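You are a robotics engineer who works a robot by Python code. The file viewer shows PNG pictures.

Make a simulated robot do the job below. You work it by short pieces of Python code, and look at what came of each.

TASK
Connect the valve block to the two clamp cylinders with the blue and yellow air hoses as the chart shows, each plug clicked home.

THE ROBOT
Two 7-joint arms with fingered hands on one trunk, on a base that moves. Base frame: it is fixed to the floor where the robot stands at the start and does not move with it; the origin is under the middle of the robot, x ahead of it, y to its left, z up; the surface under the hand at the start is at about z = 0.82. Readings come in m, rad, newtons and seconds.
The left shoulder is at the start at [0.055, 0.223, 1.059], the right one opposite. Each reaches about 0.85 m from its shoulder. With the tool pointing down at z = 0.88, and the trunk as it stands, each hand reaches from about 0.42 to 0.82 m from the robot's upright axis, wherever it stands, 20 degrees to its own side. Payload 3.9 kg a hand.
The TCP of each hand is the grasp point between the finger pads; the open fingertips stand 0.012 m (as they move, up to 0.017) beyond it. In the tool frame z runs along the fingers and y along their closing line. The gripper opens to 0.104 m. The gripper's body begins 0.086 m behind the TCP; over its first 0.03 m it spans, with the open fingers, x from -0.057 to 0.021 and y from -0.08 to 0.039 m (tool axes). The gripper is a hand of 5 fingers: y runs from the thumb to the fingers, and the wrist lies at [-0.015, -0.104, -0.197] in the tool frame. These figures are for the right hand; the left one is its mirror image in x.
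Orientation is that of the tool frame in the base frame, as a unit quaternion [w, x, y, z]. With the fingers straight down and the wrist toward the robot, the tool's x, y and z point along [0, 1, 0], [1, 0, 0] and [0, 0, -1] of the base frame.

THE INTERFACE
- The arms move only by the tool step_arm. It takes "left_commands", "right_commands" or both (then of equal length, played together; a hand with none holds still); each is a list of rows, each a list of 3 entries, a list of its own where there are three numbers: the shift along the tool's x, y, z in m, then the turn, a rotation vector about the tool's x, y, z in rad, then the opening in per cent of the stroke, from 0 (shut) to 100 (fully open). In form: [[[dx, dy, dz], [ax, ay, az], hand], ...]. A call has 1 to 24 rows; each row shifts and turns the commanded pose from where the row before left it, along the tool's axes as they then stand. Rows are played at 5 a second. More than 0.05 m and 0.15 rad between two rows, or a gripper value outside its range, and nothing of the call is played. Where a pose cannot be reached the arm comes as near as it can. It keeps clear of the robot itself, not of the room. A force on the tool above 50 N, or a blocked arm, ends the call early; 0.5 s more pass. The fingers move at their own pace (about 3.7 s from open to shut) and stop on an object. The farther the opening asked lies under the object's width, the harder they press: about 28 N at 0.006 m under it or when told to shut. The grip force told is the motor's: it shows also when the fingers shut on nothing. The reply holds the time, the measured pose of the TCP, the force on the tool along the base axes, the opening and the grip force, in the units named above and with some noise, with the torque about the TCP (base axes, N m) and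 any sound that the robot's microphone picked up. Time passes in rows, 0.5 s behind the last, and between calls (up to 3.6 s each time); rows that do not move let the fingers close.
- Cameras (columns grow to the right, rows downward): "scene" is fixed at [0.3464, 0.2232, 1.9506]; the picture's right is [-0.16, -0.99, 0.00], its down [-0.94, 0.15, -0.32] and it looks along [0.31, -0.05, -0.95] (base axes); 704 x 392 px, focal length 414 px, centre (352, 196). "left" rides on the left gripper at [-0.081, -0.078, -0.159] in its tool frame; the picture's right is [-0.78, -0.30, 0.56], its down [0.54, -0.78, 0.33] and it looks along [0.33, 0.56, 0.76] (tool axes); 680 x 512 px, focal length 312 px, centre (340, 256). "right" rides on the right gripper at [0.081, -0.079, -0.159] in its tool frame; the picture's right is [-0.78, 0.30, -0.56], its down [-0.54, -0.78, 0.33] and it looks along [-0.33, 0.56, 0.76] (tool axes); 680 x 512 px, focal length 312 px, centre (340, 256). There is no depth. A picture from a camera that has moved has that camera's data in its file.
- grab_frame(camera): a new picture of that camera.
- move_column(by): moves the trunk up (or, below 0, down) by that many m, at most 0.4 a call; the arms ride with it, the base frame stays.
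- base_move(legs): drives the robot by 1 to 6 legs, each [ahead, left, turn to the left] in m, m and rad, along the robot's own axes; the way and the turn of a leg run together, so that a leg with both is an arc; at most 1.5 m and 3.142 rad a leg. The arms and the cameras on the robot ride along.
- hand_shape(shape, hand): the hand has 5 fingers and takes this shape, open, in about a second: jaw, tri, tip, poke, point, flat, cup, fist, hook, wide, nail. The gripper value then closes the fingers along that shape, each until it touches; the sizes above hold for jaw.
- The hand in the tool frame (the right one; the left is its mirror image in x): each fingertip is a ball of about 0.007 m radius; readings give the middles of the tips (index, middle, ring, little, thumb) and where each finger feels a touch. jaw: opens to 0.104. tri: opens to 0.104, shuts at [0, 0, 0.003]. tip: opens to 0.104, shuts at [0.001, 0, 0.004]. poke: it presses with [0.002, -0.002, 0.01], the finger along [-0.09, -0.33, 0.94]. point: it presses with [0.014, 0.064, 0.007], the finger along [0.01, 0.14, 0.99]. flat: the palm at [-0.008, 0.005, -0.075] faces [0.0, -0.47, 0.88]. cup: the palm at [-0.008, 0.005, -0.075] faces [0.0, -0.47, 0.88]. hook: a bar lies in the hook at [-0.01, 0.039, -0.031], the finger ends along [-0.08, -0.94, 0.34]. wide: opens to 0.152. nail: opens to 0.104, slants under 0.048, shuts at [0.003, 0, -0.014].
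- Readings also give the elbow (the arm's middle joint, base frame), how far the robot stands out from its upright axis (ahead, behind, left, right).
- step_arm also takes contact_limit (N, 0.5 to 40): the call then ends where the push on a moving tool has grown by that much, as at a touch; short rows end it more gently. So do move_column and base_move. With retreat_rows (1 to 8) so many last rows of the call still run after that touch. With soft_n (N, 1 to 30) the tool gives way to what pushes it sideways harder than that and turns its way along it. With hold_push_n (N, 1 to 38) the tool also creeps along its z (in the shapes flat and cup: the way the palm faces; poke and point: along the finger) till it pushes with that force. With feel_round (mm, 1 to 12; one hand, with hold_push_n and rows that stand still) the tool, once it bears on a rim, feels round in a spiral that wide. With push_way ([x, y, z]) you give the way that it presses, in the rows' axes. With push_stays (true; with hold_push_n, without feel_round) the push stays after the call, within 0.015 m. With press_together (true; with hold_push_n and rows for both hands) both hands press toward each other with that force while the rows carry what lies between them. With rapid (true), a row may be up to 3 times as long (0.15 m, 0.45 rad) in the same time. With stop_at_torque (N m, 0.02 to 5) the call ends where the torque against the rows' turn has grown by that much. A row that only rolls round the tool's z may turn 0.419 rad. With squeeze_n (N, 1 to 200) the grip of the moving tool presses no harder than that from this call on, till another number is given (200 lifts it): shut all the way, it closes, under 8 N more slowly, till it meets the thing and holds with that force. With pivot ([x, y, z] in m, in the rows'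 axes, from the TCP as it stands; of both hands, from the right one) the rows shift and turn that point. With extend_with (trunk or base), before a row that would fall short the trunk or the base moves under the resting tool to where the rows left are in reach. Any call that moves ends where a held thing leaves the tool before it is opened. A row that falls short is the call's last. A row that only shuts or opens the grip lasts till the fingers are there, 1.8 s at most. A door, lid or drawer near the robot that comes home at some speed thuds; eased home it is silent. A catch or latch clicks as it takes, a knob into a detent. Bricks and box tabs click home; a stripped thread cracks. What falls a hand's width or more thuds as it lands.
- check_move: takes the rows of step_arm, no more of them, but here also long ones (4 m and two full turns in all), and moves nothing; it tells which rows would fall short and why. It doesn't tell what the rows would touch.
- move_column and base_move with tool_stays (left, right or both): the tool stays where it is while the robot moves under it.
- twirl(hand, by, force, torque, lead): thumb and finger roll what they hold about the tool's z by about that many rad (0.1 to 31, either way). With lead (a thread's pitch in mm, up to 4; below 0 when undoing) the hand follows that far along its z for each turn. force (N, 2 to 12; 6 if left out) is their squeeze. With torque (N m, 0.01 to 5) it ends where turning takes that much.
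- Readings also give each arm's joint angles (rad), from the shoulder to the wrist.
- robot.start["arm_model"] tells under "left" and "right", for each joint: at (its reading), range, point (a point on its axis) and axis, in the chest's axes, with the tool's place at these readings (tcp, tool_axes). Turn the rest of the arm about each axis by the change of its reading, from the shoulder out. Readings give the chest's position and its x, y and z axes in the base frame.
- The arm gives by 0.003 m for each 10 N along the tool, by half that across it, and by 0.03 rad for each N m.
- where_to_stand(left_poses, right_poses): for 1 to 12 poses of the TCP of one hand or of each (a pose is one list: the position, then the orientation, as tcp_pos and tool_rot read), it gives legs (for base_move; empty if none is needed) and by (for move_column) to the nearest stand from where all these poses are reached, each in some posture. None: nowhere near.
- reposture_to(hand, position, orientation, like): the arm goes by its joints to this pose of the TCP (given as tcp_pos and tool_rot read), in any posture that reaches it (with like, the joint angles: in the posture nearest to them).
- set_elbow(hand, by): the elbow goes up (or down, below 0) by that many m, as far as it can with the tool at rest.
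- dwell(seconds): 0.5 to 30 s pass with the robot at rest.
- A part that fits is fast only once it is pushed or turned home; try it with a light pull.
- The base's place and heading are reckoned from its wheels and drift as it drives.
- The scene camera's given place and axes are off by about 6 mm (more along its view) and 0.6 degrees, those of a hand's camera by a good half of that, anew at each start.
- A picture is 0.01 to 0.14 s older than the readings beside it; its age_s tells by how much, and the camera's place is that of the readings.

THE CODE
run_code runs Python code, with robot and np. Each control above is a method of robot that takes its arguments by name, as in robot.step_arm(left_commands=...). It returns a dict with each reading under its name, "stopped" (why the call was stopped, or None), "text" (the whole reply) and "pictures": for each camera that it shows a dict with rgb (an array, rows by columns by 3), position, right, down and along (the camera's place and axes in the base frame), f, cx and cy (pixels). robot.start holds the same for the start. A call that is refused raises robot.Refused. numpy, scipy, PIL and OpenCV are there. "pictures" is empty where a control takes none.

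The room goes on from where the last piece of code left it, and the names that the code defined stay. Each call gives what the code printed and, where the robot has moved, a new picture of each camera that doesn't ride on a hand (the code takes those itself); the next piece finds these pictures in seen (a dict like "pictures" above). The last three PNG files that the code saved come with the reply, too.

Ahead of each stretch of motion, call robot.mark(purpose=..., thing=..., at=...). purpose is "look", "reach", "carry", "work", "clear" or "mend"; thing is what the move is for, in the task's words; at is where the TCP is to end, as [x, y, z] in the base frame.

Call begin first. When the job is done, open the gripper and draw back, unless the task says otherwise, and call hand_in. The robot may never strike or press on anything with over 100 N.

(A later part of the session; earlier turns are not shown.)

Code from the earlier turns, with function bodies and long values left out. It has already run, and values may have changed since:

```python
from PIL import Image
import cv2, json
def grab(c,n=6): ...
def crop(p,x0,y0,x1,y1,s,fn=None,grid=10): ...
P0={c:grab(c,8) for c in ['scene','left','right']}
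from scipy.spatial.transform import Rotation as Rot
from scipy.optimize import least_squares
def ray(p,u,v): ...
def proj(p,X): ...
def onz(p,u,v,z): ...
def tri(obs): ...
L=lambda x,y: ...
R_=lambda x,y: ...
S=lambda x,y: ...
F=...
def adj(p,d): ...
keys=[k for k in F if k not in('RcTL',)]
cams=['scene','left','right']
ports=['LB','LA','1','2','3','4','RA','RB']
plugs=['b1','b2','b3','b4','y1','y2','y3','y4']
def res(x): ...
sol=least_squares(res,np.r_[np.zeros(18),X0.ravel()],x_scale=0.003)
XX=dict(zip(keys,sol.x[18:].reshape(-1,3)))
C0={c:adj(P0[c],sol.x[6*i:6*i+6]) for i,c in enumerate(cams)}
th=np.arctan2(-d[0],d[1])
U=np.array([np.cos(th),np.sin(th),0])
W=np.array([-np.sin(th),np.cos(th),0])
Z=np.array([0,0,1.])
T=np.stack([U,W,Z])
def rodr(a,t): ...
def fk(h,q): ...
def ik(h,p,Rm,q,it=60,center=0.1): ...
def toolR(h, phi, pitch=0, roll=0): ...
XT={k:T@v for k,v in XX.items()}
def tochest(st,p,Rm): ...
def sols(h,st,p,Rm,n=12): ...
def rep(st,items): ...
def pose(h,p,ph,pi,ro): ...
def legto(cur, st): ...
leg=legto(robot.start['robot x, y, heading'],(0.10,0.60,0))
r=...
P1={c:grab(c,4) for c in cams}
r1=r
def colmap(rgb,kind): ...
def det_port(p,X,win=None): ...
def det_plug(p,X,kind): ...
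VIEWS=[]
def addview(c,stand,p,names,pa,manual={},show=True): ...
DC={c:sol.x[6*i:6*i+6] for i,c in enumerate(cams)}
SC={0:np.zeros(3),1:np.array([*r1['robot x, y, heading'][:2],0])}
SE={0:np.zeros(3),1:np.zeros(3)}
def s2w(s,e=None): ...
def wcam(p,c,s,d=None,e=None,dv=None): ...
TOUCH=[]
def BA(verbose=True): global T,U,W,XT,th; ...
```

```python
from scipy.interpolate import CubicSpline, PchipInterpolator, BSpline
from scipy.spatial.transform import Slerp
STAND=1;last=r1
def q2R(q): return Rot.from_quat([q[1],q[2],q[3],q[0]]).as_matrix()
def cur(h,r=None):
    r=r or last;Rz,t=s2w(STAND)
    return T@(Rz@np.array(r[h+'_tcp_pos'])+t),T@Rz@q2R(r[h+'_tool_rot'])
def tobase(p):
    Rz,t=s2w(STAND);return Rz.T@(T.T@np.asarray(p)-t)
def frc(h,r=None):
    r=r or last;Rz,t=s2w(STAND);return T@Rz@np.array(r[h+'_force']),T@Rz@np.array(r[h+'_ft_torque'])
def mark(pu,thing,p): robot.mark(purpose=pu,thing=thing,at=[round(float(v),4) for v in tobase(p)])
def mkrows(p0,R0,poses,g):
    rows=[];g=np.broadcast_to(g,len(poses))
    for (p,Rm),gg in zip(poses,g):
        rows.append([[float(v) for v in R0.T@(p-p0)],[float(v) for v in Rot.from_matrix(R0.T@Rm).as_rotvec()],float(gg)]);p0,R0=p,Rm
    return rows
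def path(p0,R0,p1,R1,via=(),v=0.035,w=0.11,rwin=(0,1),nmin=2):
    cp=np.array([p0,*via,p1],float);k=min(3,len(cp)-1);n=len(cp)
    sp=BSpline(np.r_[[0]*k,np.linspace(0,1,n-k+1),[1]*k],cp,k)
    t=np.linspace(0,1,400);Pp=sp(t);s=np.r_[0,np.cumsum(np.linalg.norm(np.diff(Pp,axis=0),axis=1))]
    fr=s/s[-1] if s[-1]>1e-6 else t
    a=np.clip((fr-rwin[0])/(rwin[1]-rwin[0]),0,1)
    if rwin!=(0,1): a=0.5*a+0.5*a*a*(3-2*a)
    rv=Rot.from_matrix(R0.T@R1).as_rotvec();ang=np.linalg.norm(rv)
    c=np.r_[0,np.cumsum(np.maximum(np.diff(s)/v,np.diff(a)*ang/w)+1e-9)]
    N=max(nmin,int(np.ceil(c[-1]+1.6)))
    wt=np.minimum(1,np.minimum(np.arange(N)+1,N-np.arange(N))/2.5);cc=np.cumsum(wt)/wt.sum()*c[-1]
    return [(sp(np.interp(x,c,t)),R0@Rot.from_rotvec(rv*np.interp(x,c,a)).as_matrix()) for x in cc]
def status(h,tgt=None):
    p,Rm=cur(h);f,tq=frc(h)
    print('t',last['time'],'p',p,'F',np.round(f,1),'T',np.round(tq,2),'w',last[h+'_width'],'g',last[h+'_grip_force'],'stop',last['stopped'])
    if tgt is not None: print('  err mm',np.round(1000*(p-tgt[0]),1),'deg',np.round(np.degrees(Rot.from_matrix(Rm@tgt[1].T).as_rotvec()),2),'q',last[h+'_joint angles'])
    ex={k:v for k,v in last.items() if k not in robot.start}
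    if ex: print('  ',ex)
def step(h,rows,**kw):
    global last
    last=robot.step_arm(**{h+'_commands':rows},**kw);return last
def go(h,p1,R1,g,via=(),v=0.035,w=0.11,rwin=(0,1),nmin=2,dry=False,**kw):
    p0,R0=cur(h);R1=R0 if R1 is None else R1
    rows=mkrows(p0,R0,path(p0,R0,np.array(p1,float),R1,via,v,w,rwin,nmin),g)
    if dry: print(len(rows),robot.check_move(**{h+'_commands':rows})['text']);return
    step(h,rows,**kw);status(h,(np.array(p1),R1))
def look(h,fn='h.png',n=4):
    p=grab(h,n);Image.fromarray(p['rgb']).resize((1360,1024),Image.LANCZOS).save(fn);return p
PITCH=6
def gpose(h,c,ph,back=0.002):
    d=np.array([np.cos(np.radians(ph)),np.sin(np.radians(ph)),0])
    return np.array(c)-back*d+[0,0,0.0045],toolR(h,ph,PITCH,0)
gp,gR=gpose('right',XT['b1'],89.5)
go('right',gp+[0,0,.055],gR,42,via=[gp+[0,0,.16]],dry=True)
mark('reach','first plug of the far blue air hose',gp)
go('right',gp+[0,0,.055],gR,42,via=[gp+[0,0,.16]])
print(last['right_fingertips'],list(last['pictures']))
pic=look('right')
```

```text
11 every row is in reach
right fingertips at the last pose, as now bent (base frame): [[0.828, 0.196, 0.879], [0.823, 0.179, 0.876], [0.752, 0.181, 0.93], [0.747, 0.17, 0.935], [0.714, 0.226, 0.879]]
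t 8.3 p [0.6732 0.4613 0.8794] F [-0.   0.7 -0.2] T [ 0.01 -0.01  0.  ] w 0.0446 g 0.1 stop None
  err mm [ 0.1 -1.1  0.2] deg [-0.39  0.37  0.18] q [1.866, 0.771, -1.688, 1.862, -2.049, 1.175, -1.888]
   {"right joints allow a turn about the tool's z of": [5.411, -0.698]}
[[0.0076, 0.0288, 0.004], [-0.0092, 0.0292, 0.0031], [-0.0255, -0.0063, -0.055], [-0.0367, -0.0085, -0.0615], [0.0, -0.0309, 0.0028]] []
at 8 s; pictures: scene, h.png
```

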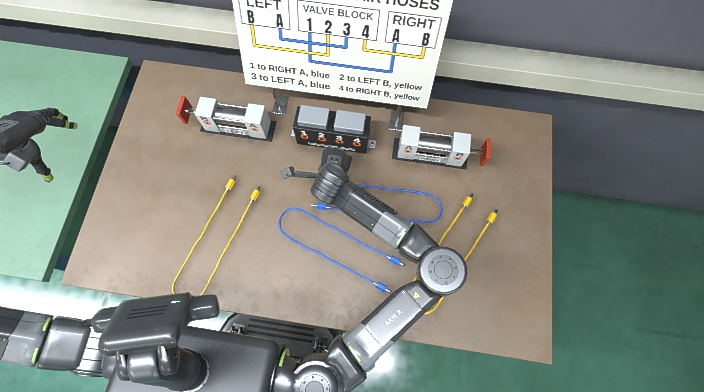

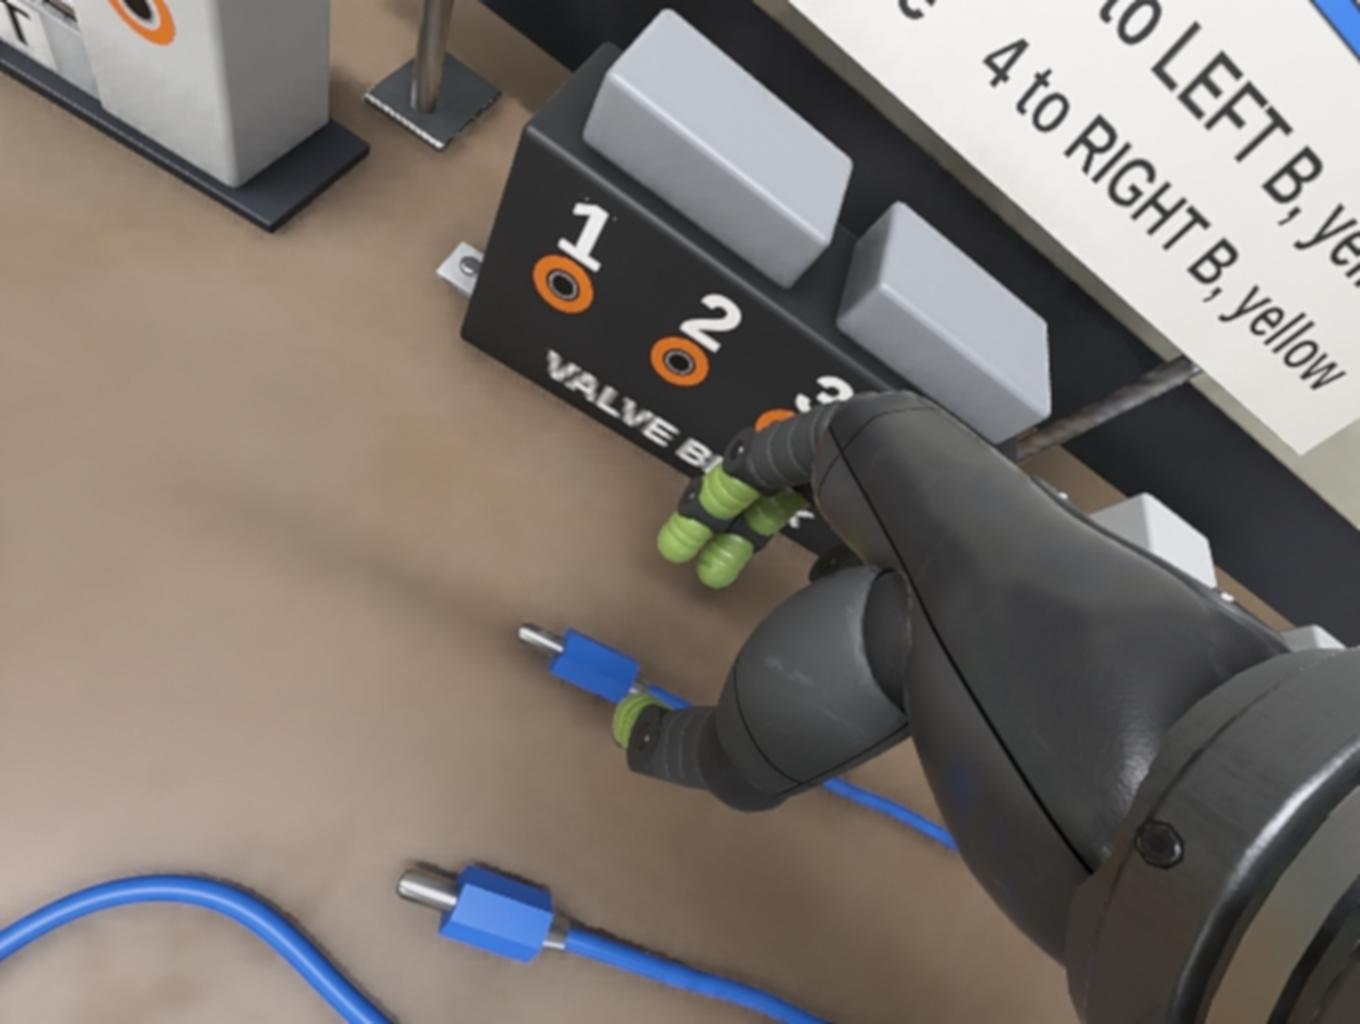

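```python
addview('right',1,pic,['1','2','b1','b2'],wcam(pic,'right',1),{'chartR':np.array([1303,455])/2,'vbBL':np.array([461,335])/2})
BA()
def tcam(p,c,dv=None):
    q=wcam(p,c,STAND,dv=dv)
    for k in ['position','right','down','along']: q[k]=T@q[k]
    return q
def plugframe(yaw,pit,roll): return Rot.from_euler('ZYX',[yaw,-pit,roll],degrees=True).as_matrix()
HL=0.014;HR=0.0092;PL=0.016
def plugpts(c,Rp):
    a=np.arange(6)*np.pi/3;hx=np.stack([0*a,HR*np.cos(a),HR*np.sin(a)],1)
    return (hx+[HL,0,0])@Rp.T+c,(hx-[HL,0,0])@Rp.T+c
def overlay(q,h,box,s,fn,plugs_=(),ports_=(),tips=True,both=True):
    x0,y0,x1,y1=box;im=crop(q,*box,s);raw=im.copy()
    px=lambda X:np.round((proj(q,X)-[x0,y0])*s-.5).astype(np.int32)
    if tips:
        p,Rm=cur(h)
        for i in (0,1,4):
            X=p+Rm@last[h+'_fingertips'][i];cv2.circle(im,tuple(int(v) for v in px(X)),int(.007*q['f']/((X-q['position'])@q['along'])*s),(255,0,255),1)
    a=np.linspace(0,2*np.pi,30);circ=np.stack([0*a,np.cos(a),np.sin(a)],1)
    for c,Rp in plugs_:
        f,b=plugpts(c,Rp);cv2.polylines(im,[px(f),px(b)]+[px(np.array([u,v])) for u,v in zip(f,b)],True,(255,0,0),1)
        cv2.polylines(im,[px((circ*.0038+[x,0,0])@Rp.T+c) for x in (HL,HL+PL-.002)]+[px((circ*.0022+[HL+PL,0,0])@Rp.T+c)],True,(255,0,0),1)
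    for X in ports_: cv2.polylines(im,[px(circ*rr+X) for rr in (.004,.012)],True,(0,255,255),1)
    Image.fromarray(np.hstack([raw,im]) if both else im).save(fn)
q=tcam(pic,'right')
overlay(q,'right',(240,230,390,400),6,'a.png',[(XT['b1'],plugframe(89.5,0,0))])
overlay(q,'right',(250,110,370,210),7,'b.png',[],[XT['1'],XT['2']])
overlay(q,'right',(180,410,300,500),7,'c.png',[(XT['b2'],plugframe(89.5,0,0))])
```

```text
right 1 [281.6 142.4] [-3.7 -2.2] 1.34
right 2 [339.7 181. ] [-2.1 -1.2] 1.34
right b1 [297.1 333.6] [-3.2  2.6] 574.82
right b2 [249.  457.8] [-4.4  4.9] 724.31
cost 25.538138072448085 297 th -18.493379647468917
scene [-0.0004 -0.0002  0.006  -0.0008  0.0003  0.0038] +- [0.003  0.0035 0.0033 0.0033 0.0028 0.0028]
left [ 0.0006 -0.0011 -0.0056 -0.0017  0.0039 -0.0009] +- [0.0018 0.0018 0.0027 0.0026 0.0019 0.0023]
right [-0.0016 -0.0007 -0.001   0.0062 -0.005   0.0054] +- [0.0019 0.0018 0.0026 0.002  0.0021 0.0022]
{0: array([0., 0., 0.]), 1: array([0.0074, 0.0084, 0.0058])}
{'LB': array([0.7687, 0.8258, 0.8788]), 'LA': array([0.7687, 0.6852, 0.8789]), '1': array([0.7686, 0.5397, 0.8786]), '2': array([0.7686, 0.4892, 0.8787]), '3': array([0.7686, 0.4391, 0.8786]), '4': array([0.7686, 0.389 , 0.8787]), 'RA': array([0.7688, 0.2434, 0.8787]), 'RB': array([0.7687, 0.103 , 0.8788])}
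plug z 0.8284204695414552 [0.0026 0.002  0.0027]
at 8 s; pictures: a.png, b.png, c.png
```

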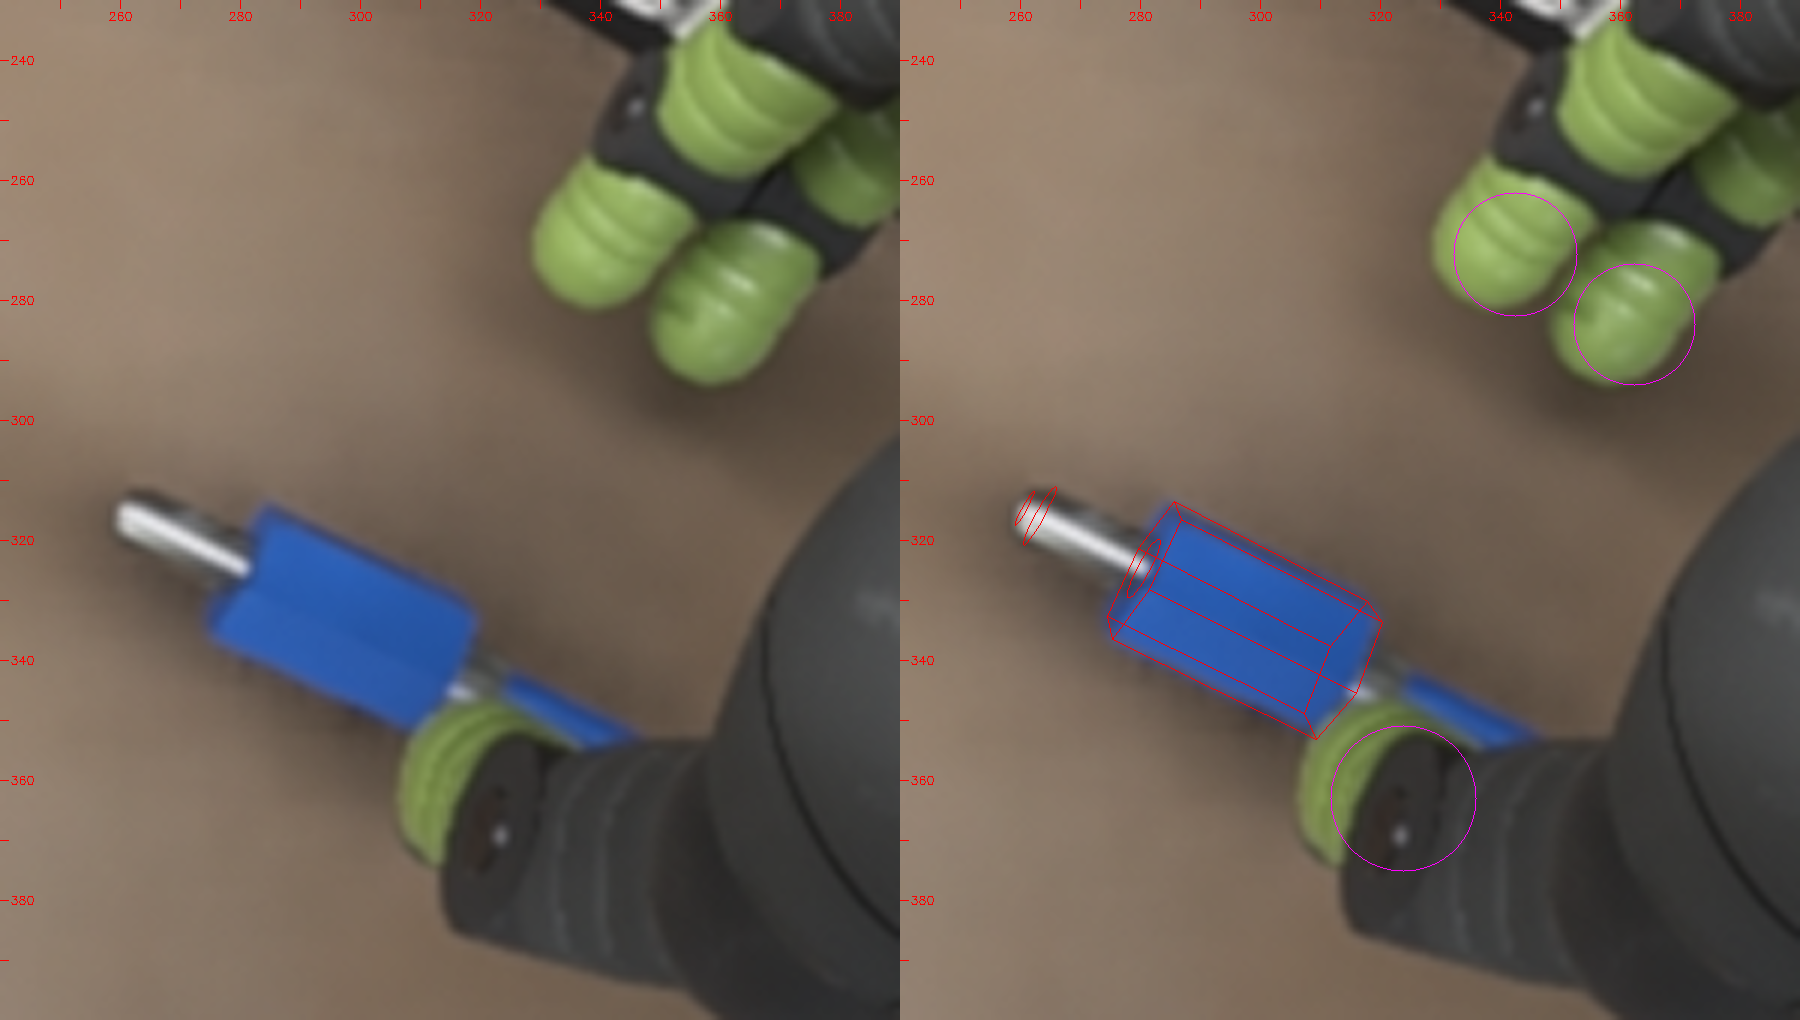

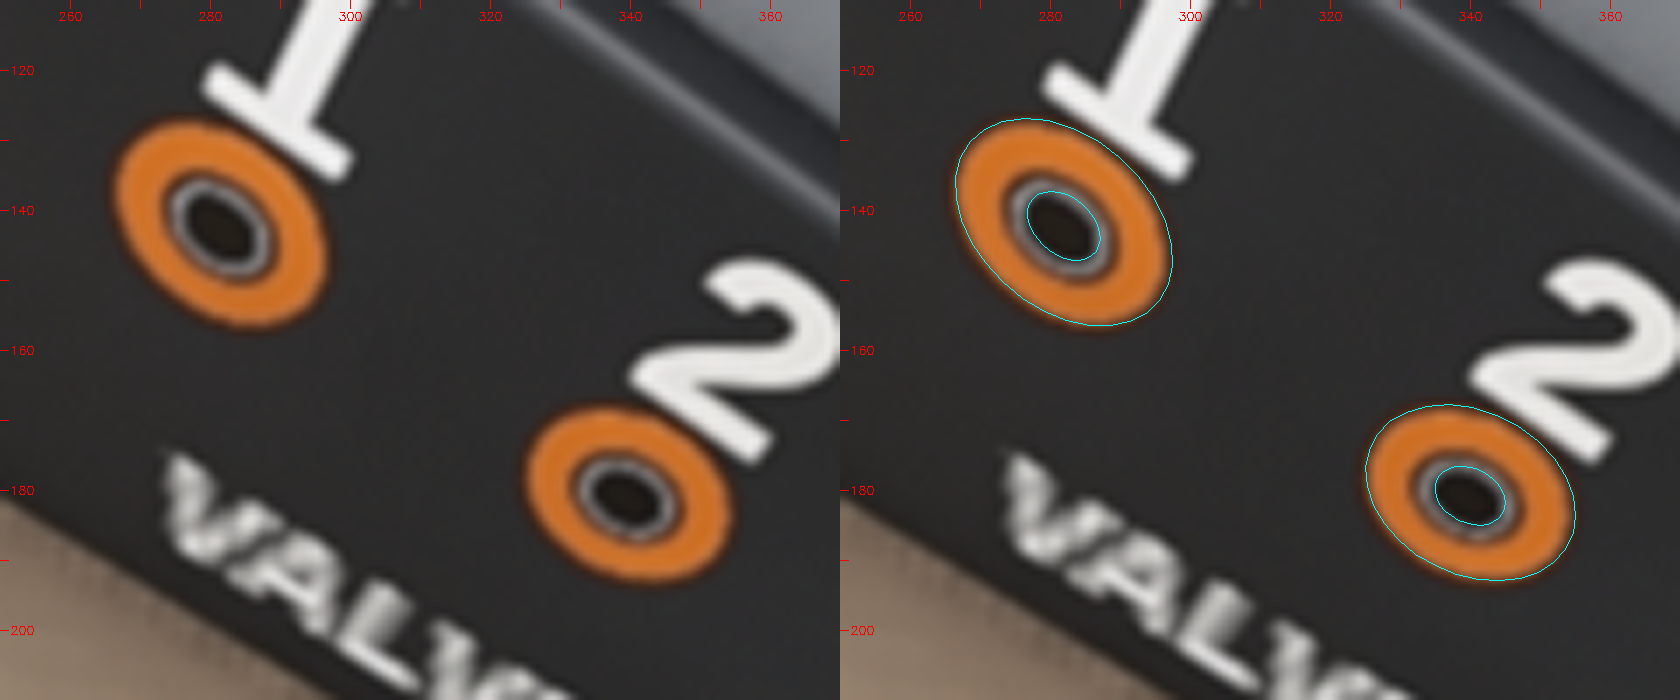

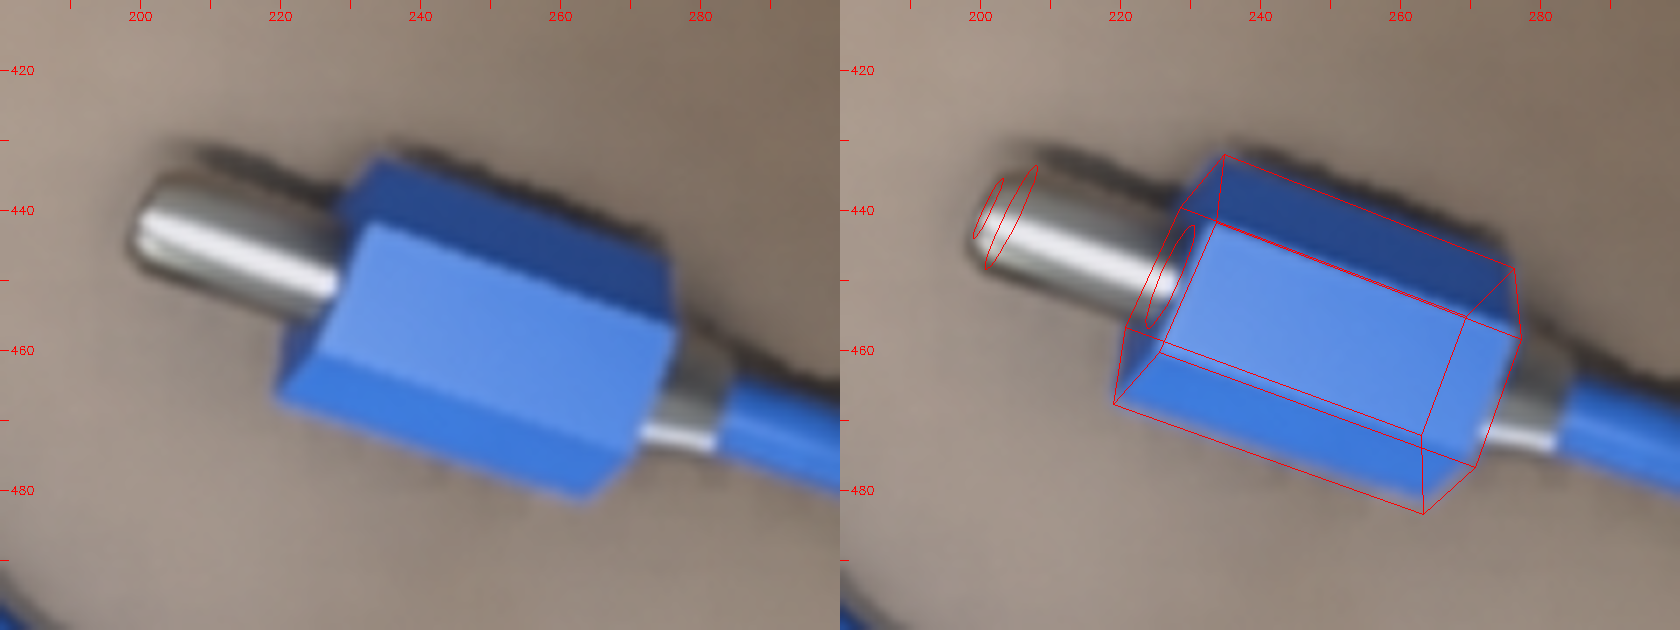

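```python
FIX=[]
def addtip(h,p,i,uv): FIX.append((h,p,np.array(last[h+'_tcp_pos'])+q2R(last[h+'_tool_rot'])@last[h+'_fingertips'][i],np.array(uv)))
rr=robot.grab_frame(camera='right');print({k:v for k,v in rr.items() if k not in('pictures','text')})
Rt=q2R(last['right_tool_rot']);print(Rt.T@(pic['position']-last['right_tcp_pos']),Rt.T@pic['along'],Rt.T@pic['right'])
Rt=q2R(robot.start['right_tool_rot']);print(Rt.T@(P0['right']['position']-robot.start['right_tcp_pos']),Rt.T@P0['right']['along'],Rt.T@P0['right']['right'])
Rt=q2R(r1['right_tool_rot']);print(Rt.T@(P1['right']['position']-r1['right_tcp_pos']),Rt.T@P1['right']['along'],Rt.T@P1['right']['right'])
addtip('right',pic,0,(339.0,271.2));addtip('right',pic,1,(358.8,283.8))
def BA(verbose=True):
    global th,U,W,T,XT
    ks=sorted({k for v in VIEWS for k in v['obs']});ss=[s for s in SE if s>0];nv=len(VIEWS)
    x0=np.r_[np.concatenate([DC[c] for c in cams]),np.concatenate([SE[s] for s in ss]),np.concatenate([XX[k] for k in ks]),np.concatenate([v.get('dv',np.zeros(6)) for v in VIEWS])]
    def un(x):
        dc={c:x[6*i:6*i+6] for i,c in enumerate(cams)};o=18
        se={0:np.zeros(3),**{s:x[o+3*i:o+3*i+3] for i,s in enumerate(ss)}};o+=3*len(ss)
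        X=dict(zip(ks,x[o:o+3*len(ks)].reshape(-1,3)));o+=3*len(ks)
        return dc,se,X,x[o:].reshape(-1,6)
    def res(x):
        dc,se,X,dv=un(x);r=[]
        for c in cams: r.append(dc[c]/np.array([.004,.004,.008,.006,.006,.006] if c=='scene' else [.0025,.0025,.004,.004,.004,.004]))
        for s in ss: r.append(se[s]/.1)
        for c,p,Xp,uv in FIX: r.append((proj(adj(p,dc[c]),Xp)-uv)/0.8)
        for v,d in zip(VIEWS,dv):
            r.append(d/np.array([.0003]*3+[.0012]*3))
            q=wcam(v['p'],v['c'],v['s'],dc[v['c']],se[v['s']],d);kk=list(v['obs'])
            sg=np.array([0.25 if k in ports else 0.45 if k in plugs else 0.9 for k in kk])
            r.append(((proj(q,np.array([X[k] for k in kk]))-np.array([v['obs'][k] for k in kk]))/sg[:,None]).ravel())
        z=np.array([X[k][2] for k in plugs]);r.append((z-z.mean())/.0004);r.append([(X[k+'t'][2]-z.mean())/.001 for k in plugs])
        z=np.array([X[k][2] for k in ports]);r.append((z-z.mean())/.0003)
        d=X['LB']-X['RB'];n=np.array([d[1],-d[0],0])/np.linalg.norm(d);z=np.array([X[k]@n for k in ports]);r.append((z-z.mean())/.0004)
        for s,k,p,sg in TOUCH:
            Rz,t=s2w(s,se[s]);r.append(T@(Rz@p+t-X[k])/np.array(sg))
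        return np.concatenate(r)
    so=least_squares(res,x0,x_scale=0.003,loss='soft_l1',f_scale=2,max_nfev=12)
    dc,se,X,dv=un(so.x);DC.update(dc);SE.update(se);XX.update(X)
    for v,d in zip(VIEWS,dv): v['dv']=d
    d=XX['LB']-XX['RB'];th=np.arctan2(-d[0],d[1]);U=np.array([np.cos(th),np.sin(th),0]);W=np.array([-np.sin(th),np.cos(th),0]);T=np.stack([U,W,Z]);XT={k:T@v for k,v in XX.items()}
    if verbose:
        print('cost',so.cost,len(so.fun),'th',np.degrees(th));print(DC);print(SE)
        print({k:XT[k] for k in ports});print('plug',XT['b1'])
BA()
head={k:round(float(np.degrees(np.arctan2(*(XT[k+'t']-XT[k])[[1,0]]))),1) for k in plugs};print(head,cur('right')[0])
```

```text
{'stopped': None, 'taken': ''}
[ 0.0811 -0.0799 -0.158 ] [-0.3333  0.5571  0.7606] [-0.7771  0.2944 -0.5562]
[ 0.0809 -0.079  -0.1567] [-0.334   0.5548  0.7619] [-0.7749  0.2986 -0.5571]
[ 0.0819 -0.0787 -0.159 ] [-0.3376  0.5547  0.7604] [-0.7752  0.2944 -0.559 ]
cost 25.70994667897371 301 th -18.49937223997204
{'scene': array([ 0.0003, -0.0004,  0.0043, -0.0001,  0.0011,  0.0039]), 'left': array([ 0.001 , -0.0023, -0.0071, -0.0014,  0.0043, -0.001 ]), 'right': array([ 0.0007, -0.0002, -0.0014,  0.0062, -0.0049,  0.0055])}
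{0: array([0., 0., 0.]), 1: array([0.0085, 0.0086, 0.0058])}
{'LB': array([0.7699, 0.8246, 0.8798]), 'LA': array([0.7699, 0.6839, 0.8799]), '1': array([0.7698, 0.5382, 0.8797]), '2': array([0.7697, 0.4877, 0.8797]), '3': array([0.7698, 0.4376, 0.8797]), '4': array([0.7698, 0.3875, 0.8797]), 'RA': array([0.7699, 0.2417, 0.8798]), 'RB': array([0.7699, 0.1012, 0.8798])}
plug [0.6658 0.4603 0.8294]
{'b1': 88.2, 'b2': 89.3, 'b3': -107.6, 'b4': -108.6, 'y1': -17.4, 'y2': -20.9, 'y3': -27.3, 'y4': -28.4} [0.6716 0.4543 0.8794]
at 8 s; pictures: none, as the robot has not moved
```

```python
gp,gR=gpose('right',XT['b1'],89.8,0.002)
mark('reach','first plug of the far blue air hose',gp)
go('right',gp+[0,0,.006],gR,34,via=[gp+[0,0,.025]],v=.02)
p0,R0=cur('right')
step('right',mkrows(p0,R0,[(p0-[0,0,.001*i],R0) for i in range(1,11)],34),contact_limit=2.5)
status('right',(gp,gR));print(last['text'])
pic=look('right');q=tcam(pic,'right');overlay(q,'right',(250,240,400,380),6,'a.png',[(XT['b1'],plugframe(89.8,0,0))])
```

```text
t 9.5 p [0.6652 0.4595 0.8414] F [ 0.4  0.6 -0.8] T [-0.03  0.01  0.  ] w 0.0338 g 0.0 stop None
  err mm [-0.7  1.2  1.5] deg [ 0.1  -0.12 -0.12] q [1.805, 0.771, -1.737, 1.888, -2.152, 1.117, -1.81]
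   {"right joints allow a turn about the tool's z of": [5.411, -0.698]}
t 12.3 p [0.6656 0.4589 0.8336] F [0.3 0.2 0.8] T [-0.03 -0.02  0.  ] w 0.0344 g 0.1 stop stopped in row 10 (right hand): the force on the tool changed by as much as was asked; the commanded pose now lies on the row's line, as far along as the tool got
  err mm [-0.3  0.6 -0.3] deg [ 0.1  -0.13  0.04] q [1.787, 0.77, -1.744, 1.883, -2.171, 1.107, -1.805]
   {'right_touch': [None, [-0.0126, 0.0226, 0.0125], None, None, None], "right joints allow a turn about the tool's z of": [5.411, -0.698], 'stopped in row 10 (right hand)': "the force on the tool changed by as much as was asked; the commanded pose now lies on the row's line, as far along as the tool got"}
time: 12.3
left_tcp_pos: [0.7905, 0.7365, 1.1742]
left_tool_rot: [0.0, 0.812, 0.583, -0.001]
left_force: [0.9, -0.4, 0.6]
left_ft_torque: [0.02, 0.0, 0.01]
left_width: 0.1037
left_grip_force: 0.1
left_shape: jaw
left_fingertips: [[-0.0061, 0.0581, 0.003], [0.0103, 0.0587, 0.004], [0.0282, 0.06, -0.0001], [0.0432, 0.0569, -0.019], [-0.0004, -0.0595, 0.0016]]
left_joint angles: [0.169, 2.103, 0.634, 1.752, 1.977, -1.433, 0.475]
left_elbow: [0.5072, 0.9783, 1.2341]
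right_tcp_pos: [0.7665, 0.2126, 0.8336]
right_tool_rot: [-0.03, 0.813, 0.58, 0.044]
right_force: [0.4, 0.1, 0.8]
right_ft_torque: [-0.04, -0.01, 0.0]
right_width: 0.0344
right_grip_force: 0.1
right_shape: tri
right_fingertips: [[0.008, 0.0236, 0.0042], [-0.0092, 0.0251, 0.0037], [-0.0255, -0.0063, -0.055], [-0.0363, -0.0092, -0.0623], [-0.0006, -0.0249, 0.0036]]
right_touch: [-, [-0.0126, 0.0226, 0.0125], -, -, -]
right_joint angles: [1.787, 0.77, -1.744, 1.883, -2.171, 1.107, -1.805]
right_elbow: [0.4298, 0.0152, 1.0698]
right joints allow a turn about the tool's z of: [5.411, -0.698]
trunk travel left (down, up): [-0.182, 0.21]
robot x, y, heading: [0.2809, 0.5264, -0.327]
stands out: [0.623, 0.422, 0.578, 0.505]
chest position: [0.2971, 0.5222, 1.0639]
chest axes: [[0.9349, -0.3179, -0.1578], [0.3218, 0.9468, -0.0008], [0.1496, -0.05, 0.9875]]
stopped in row 10 (right hand): the force on the tool changed by as much as was asked; the commanded pose now lies on the row's line, as far along as the tool got
at 12 s; pictures: scene, h.png, a.png
```

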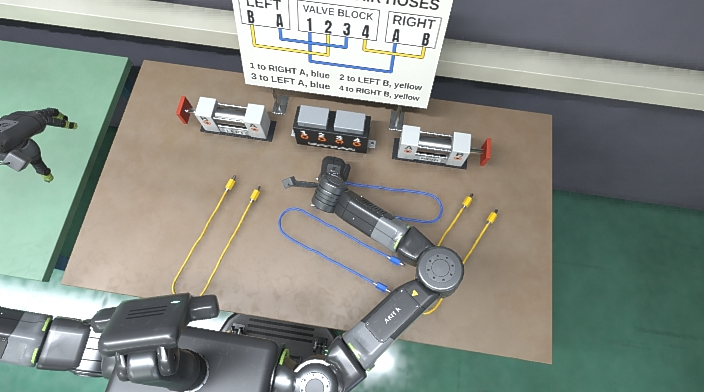

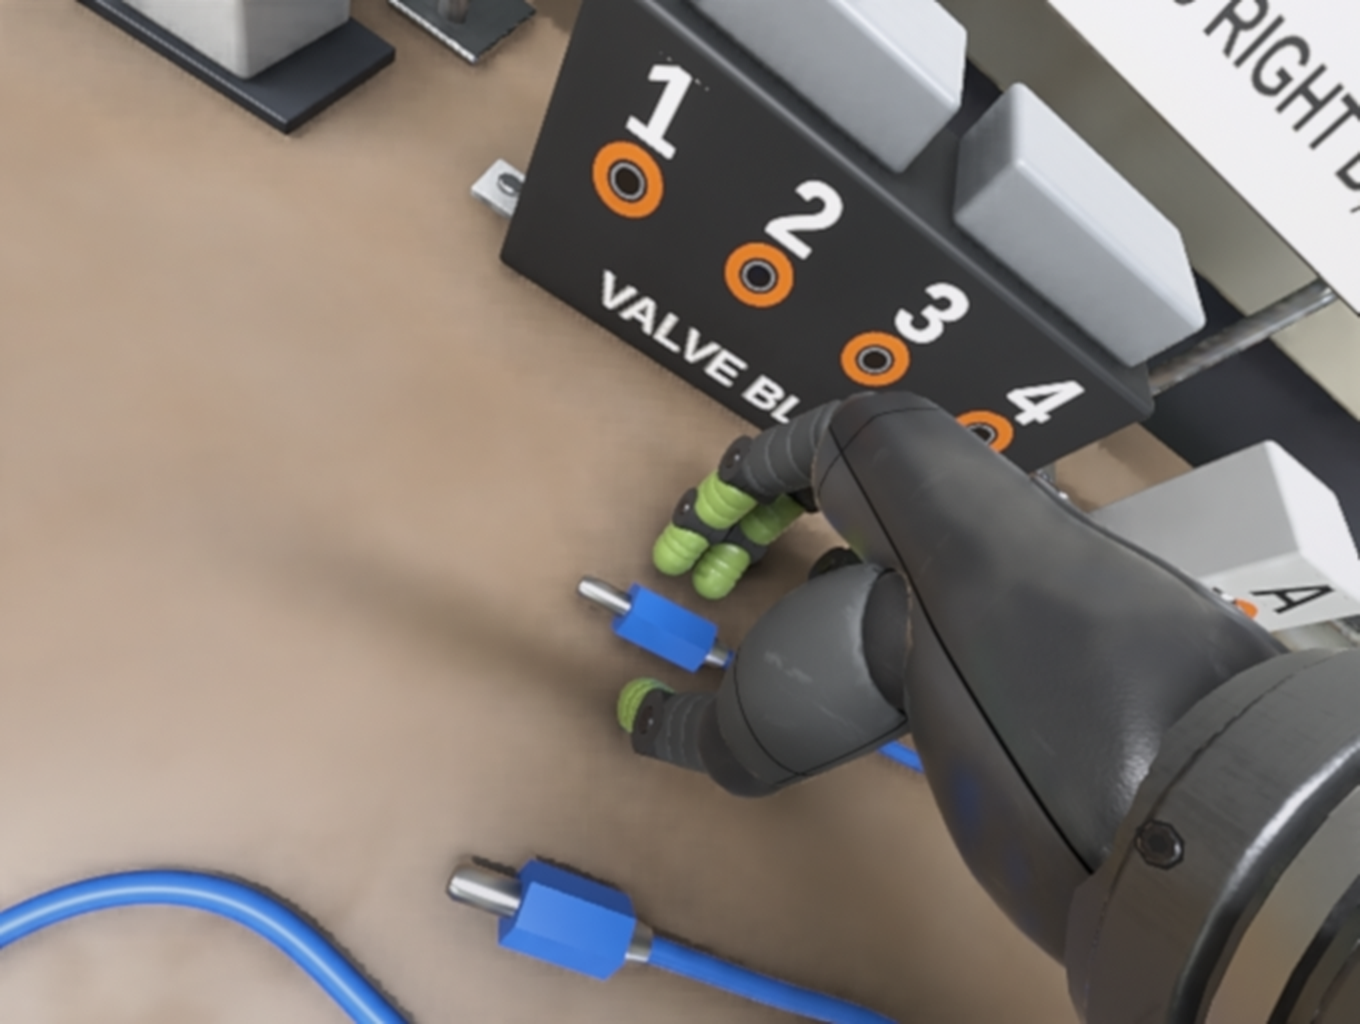

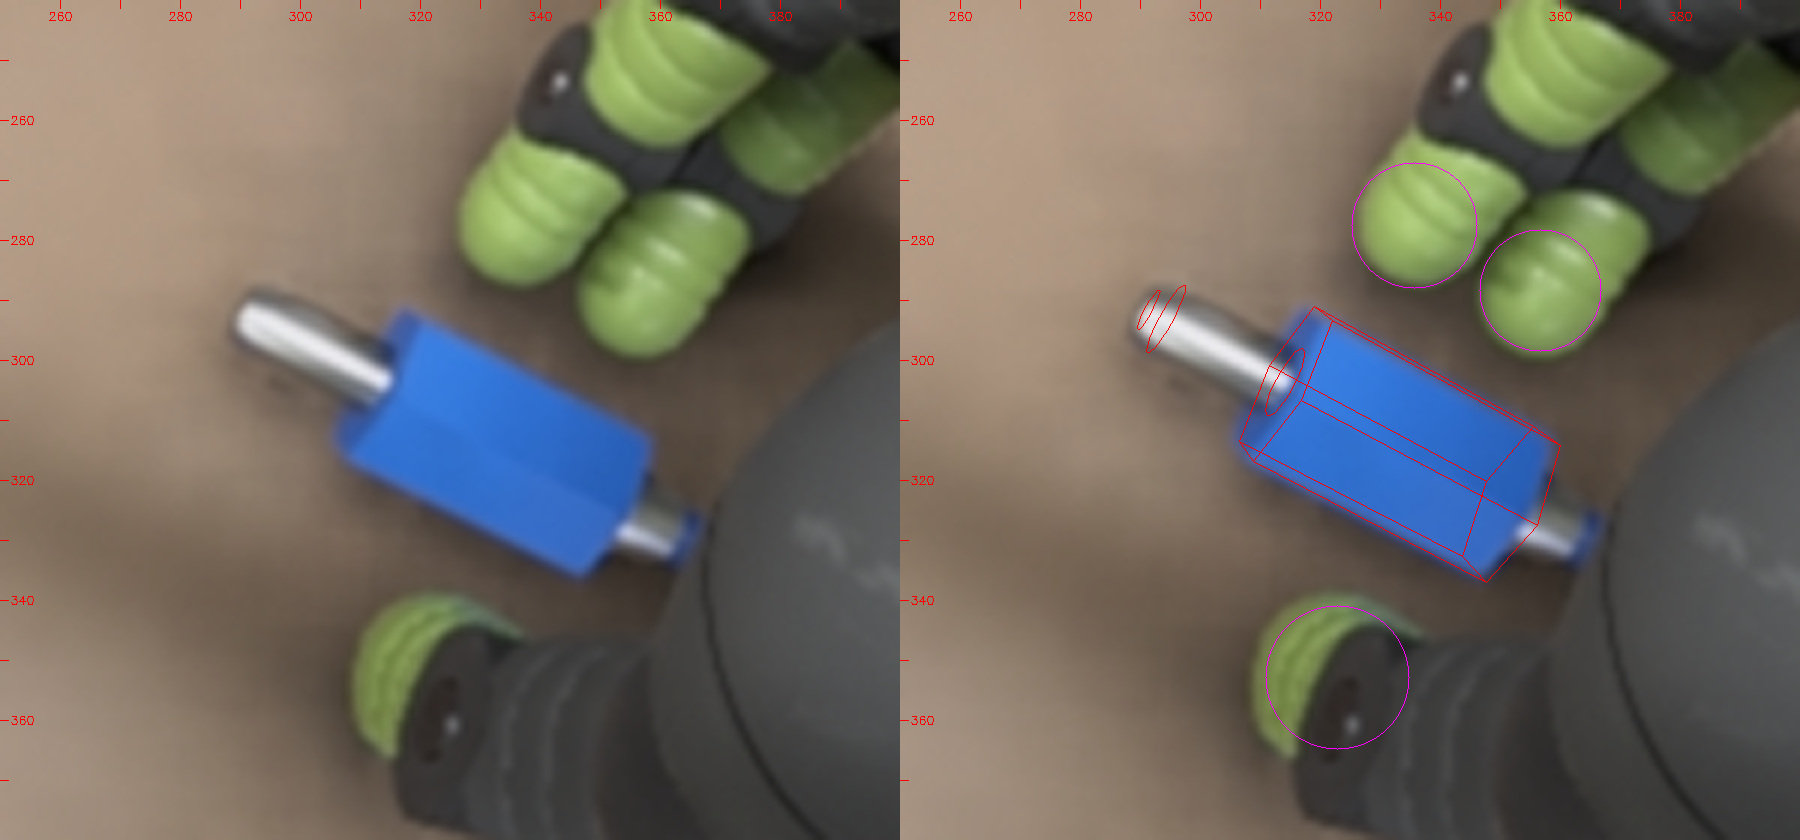

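```python
addview('right',1,pic,['1','2','3','b1','b2'],wcam(pic,'right',1),{'vbBL':np.array([500,260])/2})
addtip('right',pic,0,(336.6,277.4));addtip('right',pic,1,(356.6,289.3))
step('right',[[[0,0,-.0003],[0,0,0],0],[[0,0,0],[0,0,0],0],[[0,0,0],[0,0,0],0]])
status('right');print(last['right_fingertips'])
pic=grab('right',4);q=tcam(pic,'right');overlay(q,'right',(250,240,400,380),6,'a.png',[(XT['b1'],plugframe(89.8,0,0))])
```

```text
right 1 [313.8  90.5] [-0.9 -0.6] 1.22
right 2 [379.4 138. ] [-0.5 -0.5] 1.23
right 3 [437.4 179.9] [ 0.1 -0.1] 1.24
right b1 [332.6 314.4] [-0.7  0.5] 513.84
right b2 [284.  460.8] [-1.  1.] 660.33
t 14.6 p [0.6651 0.4588 0.8409] F [-0.3  0.1 12. ] T [ 0.06  0.05 -0.07] w 0.0099 g 28.3 stop None
   {'left_mean force': [-0.5, 0.12, -0.12], 'right_mean force': [-0.8, 0.5, 11.12], 'right_touch': [[0.007, 0.0063, 0.0072], [-0.0081, 0.0105, 0.0114], None, None, [-0.0029, -0.0028, 0.0073]], "right joints allow a turn about the tool's z of": [5.411, -0.698]}
[[0.0071, 0.0094, 0.0023], [-0.0103, 0.014, 0.0047], [-0.0238, -0.0072, -0.0636], [-0.0358, -0.0072, -0.0681], [0.0008, -0.003, 0.0006]]
at 15 s; pictures: scene, a.png
```

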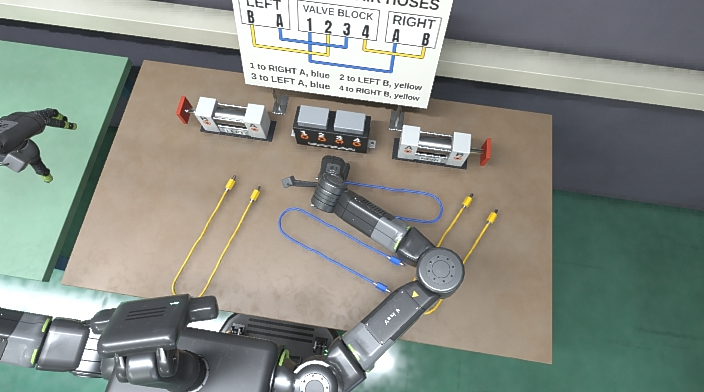

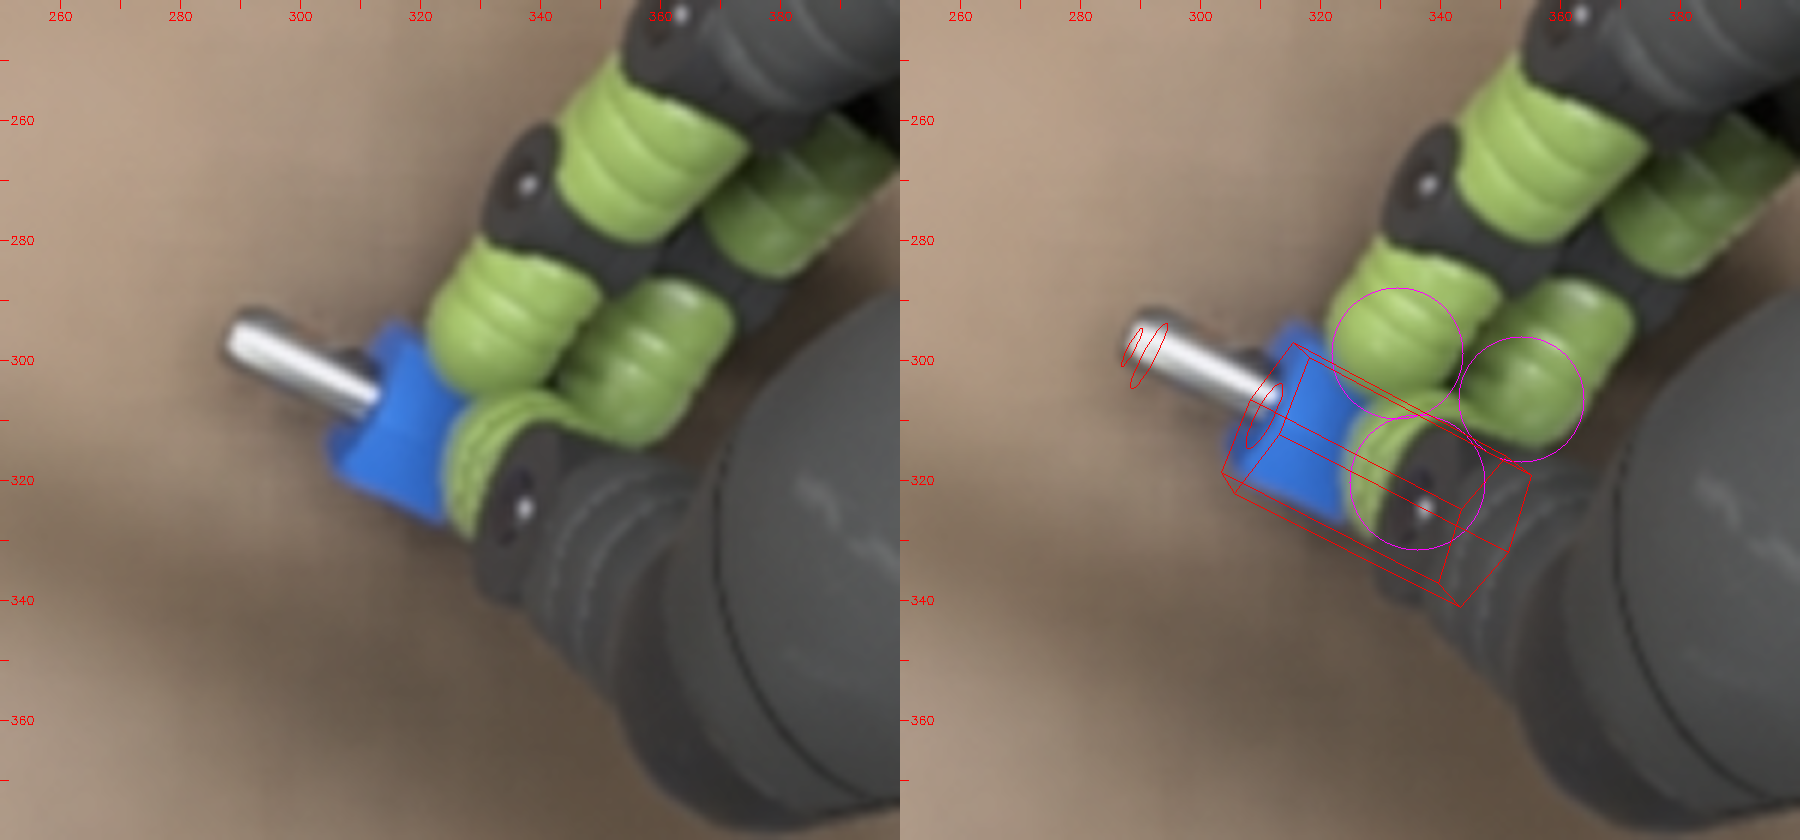

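```python
PITCH=2.5
mark('mend','first plug of the far blue air hose',gp)
R1=toolR('right',89.8,PITCH,-1.0)
rv=Rot.from_matrix(gR.T@R1).as_rotvec()
step('right',[[[0,0,-.0002],list(rv/4),32]]*4+[[[0,0,0],[0,0,0],32]])
status('right',(gp,R1));print(last['right_fingertips'])
pic=grab('right',4);q=tcam(pic,'right');overlay(q,'right',(250,240,400,380),6,'a.png',[(XT['b1'],plugframe(89.8,0,0))])
BA()
```

```text
t 17.0 p [0.6652 0.459  0.8337] F [0.5 1.  0.7] T [ 0.   -0.01  0.02] w 0.0324 g 0.1 stop None
  err mm [-0.6  0.7 -0.2] deg [ 0.51 -0.3  -0.21] q [1.796, 0.744, -1.754, 1.895, -2.213, 1.159, -1.785]
   {"right joints allow a turn about the tool's z of": [5.411, -0.698]}
[[0.0093, 0.0238, 0.0037], [-0.0087, 0.0239, 0.0045], [-0.025, -0.0064, -0.0551], [-0.0364, -0.009, -0.0623], [-0.0006, -0.0247, 0.0021]]
cost 28.786492492148447 323 th -18.52429524559082
{'scene': array([ 0.0005, -0.0003,  0.0052, -0.0005,  0.001 ,  0.0043]), 'left': array([ 0.0011, -0.0023, -0.0073, -0.0014,  0.0043, -0.0007]), 'right': array([ 0.0008, -0.0004, -0.0017,  0.0057, -0.0058,  0.0056])}
{0: array([0., 0., 0.]), 1: array([0.008 , 0.0079, 0.0056])}
{'LB': array([0.7685, 0.824 , 0.8807]), 'LA': array([0.7685, 0.6835, 0.8808]), '1': array([0.7684, 0.5381, 0.8805]), '2': array([0.7683, 0.4877, 0.8805]), '3': array([0.7684, 0.4375, 0.8806]), '4': array([0.7684, 0.3876, 0.8806]), 'RA': array([0.7685, 0.2421, 0.8806]), 'RB': array([0.7685, 0.1018, 0.8806])}
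plug [0.6647 0.4603 0.8302]
at 17 s; pictures: scene, a.png
```

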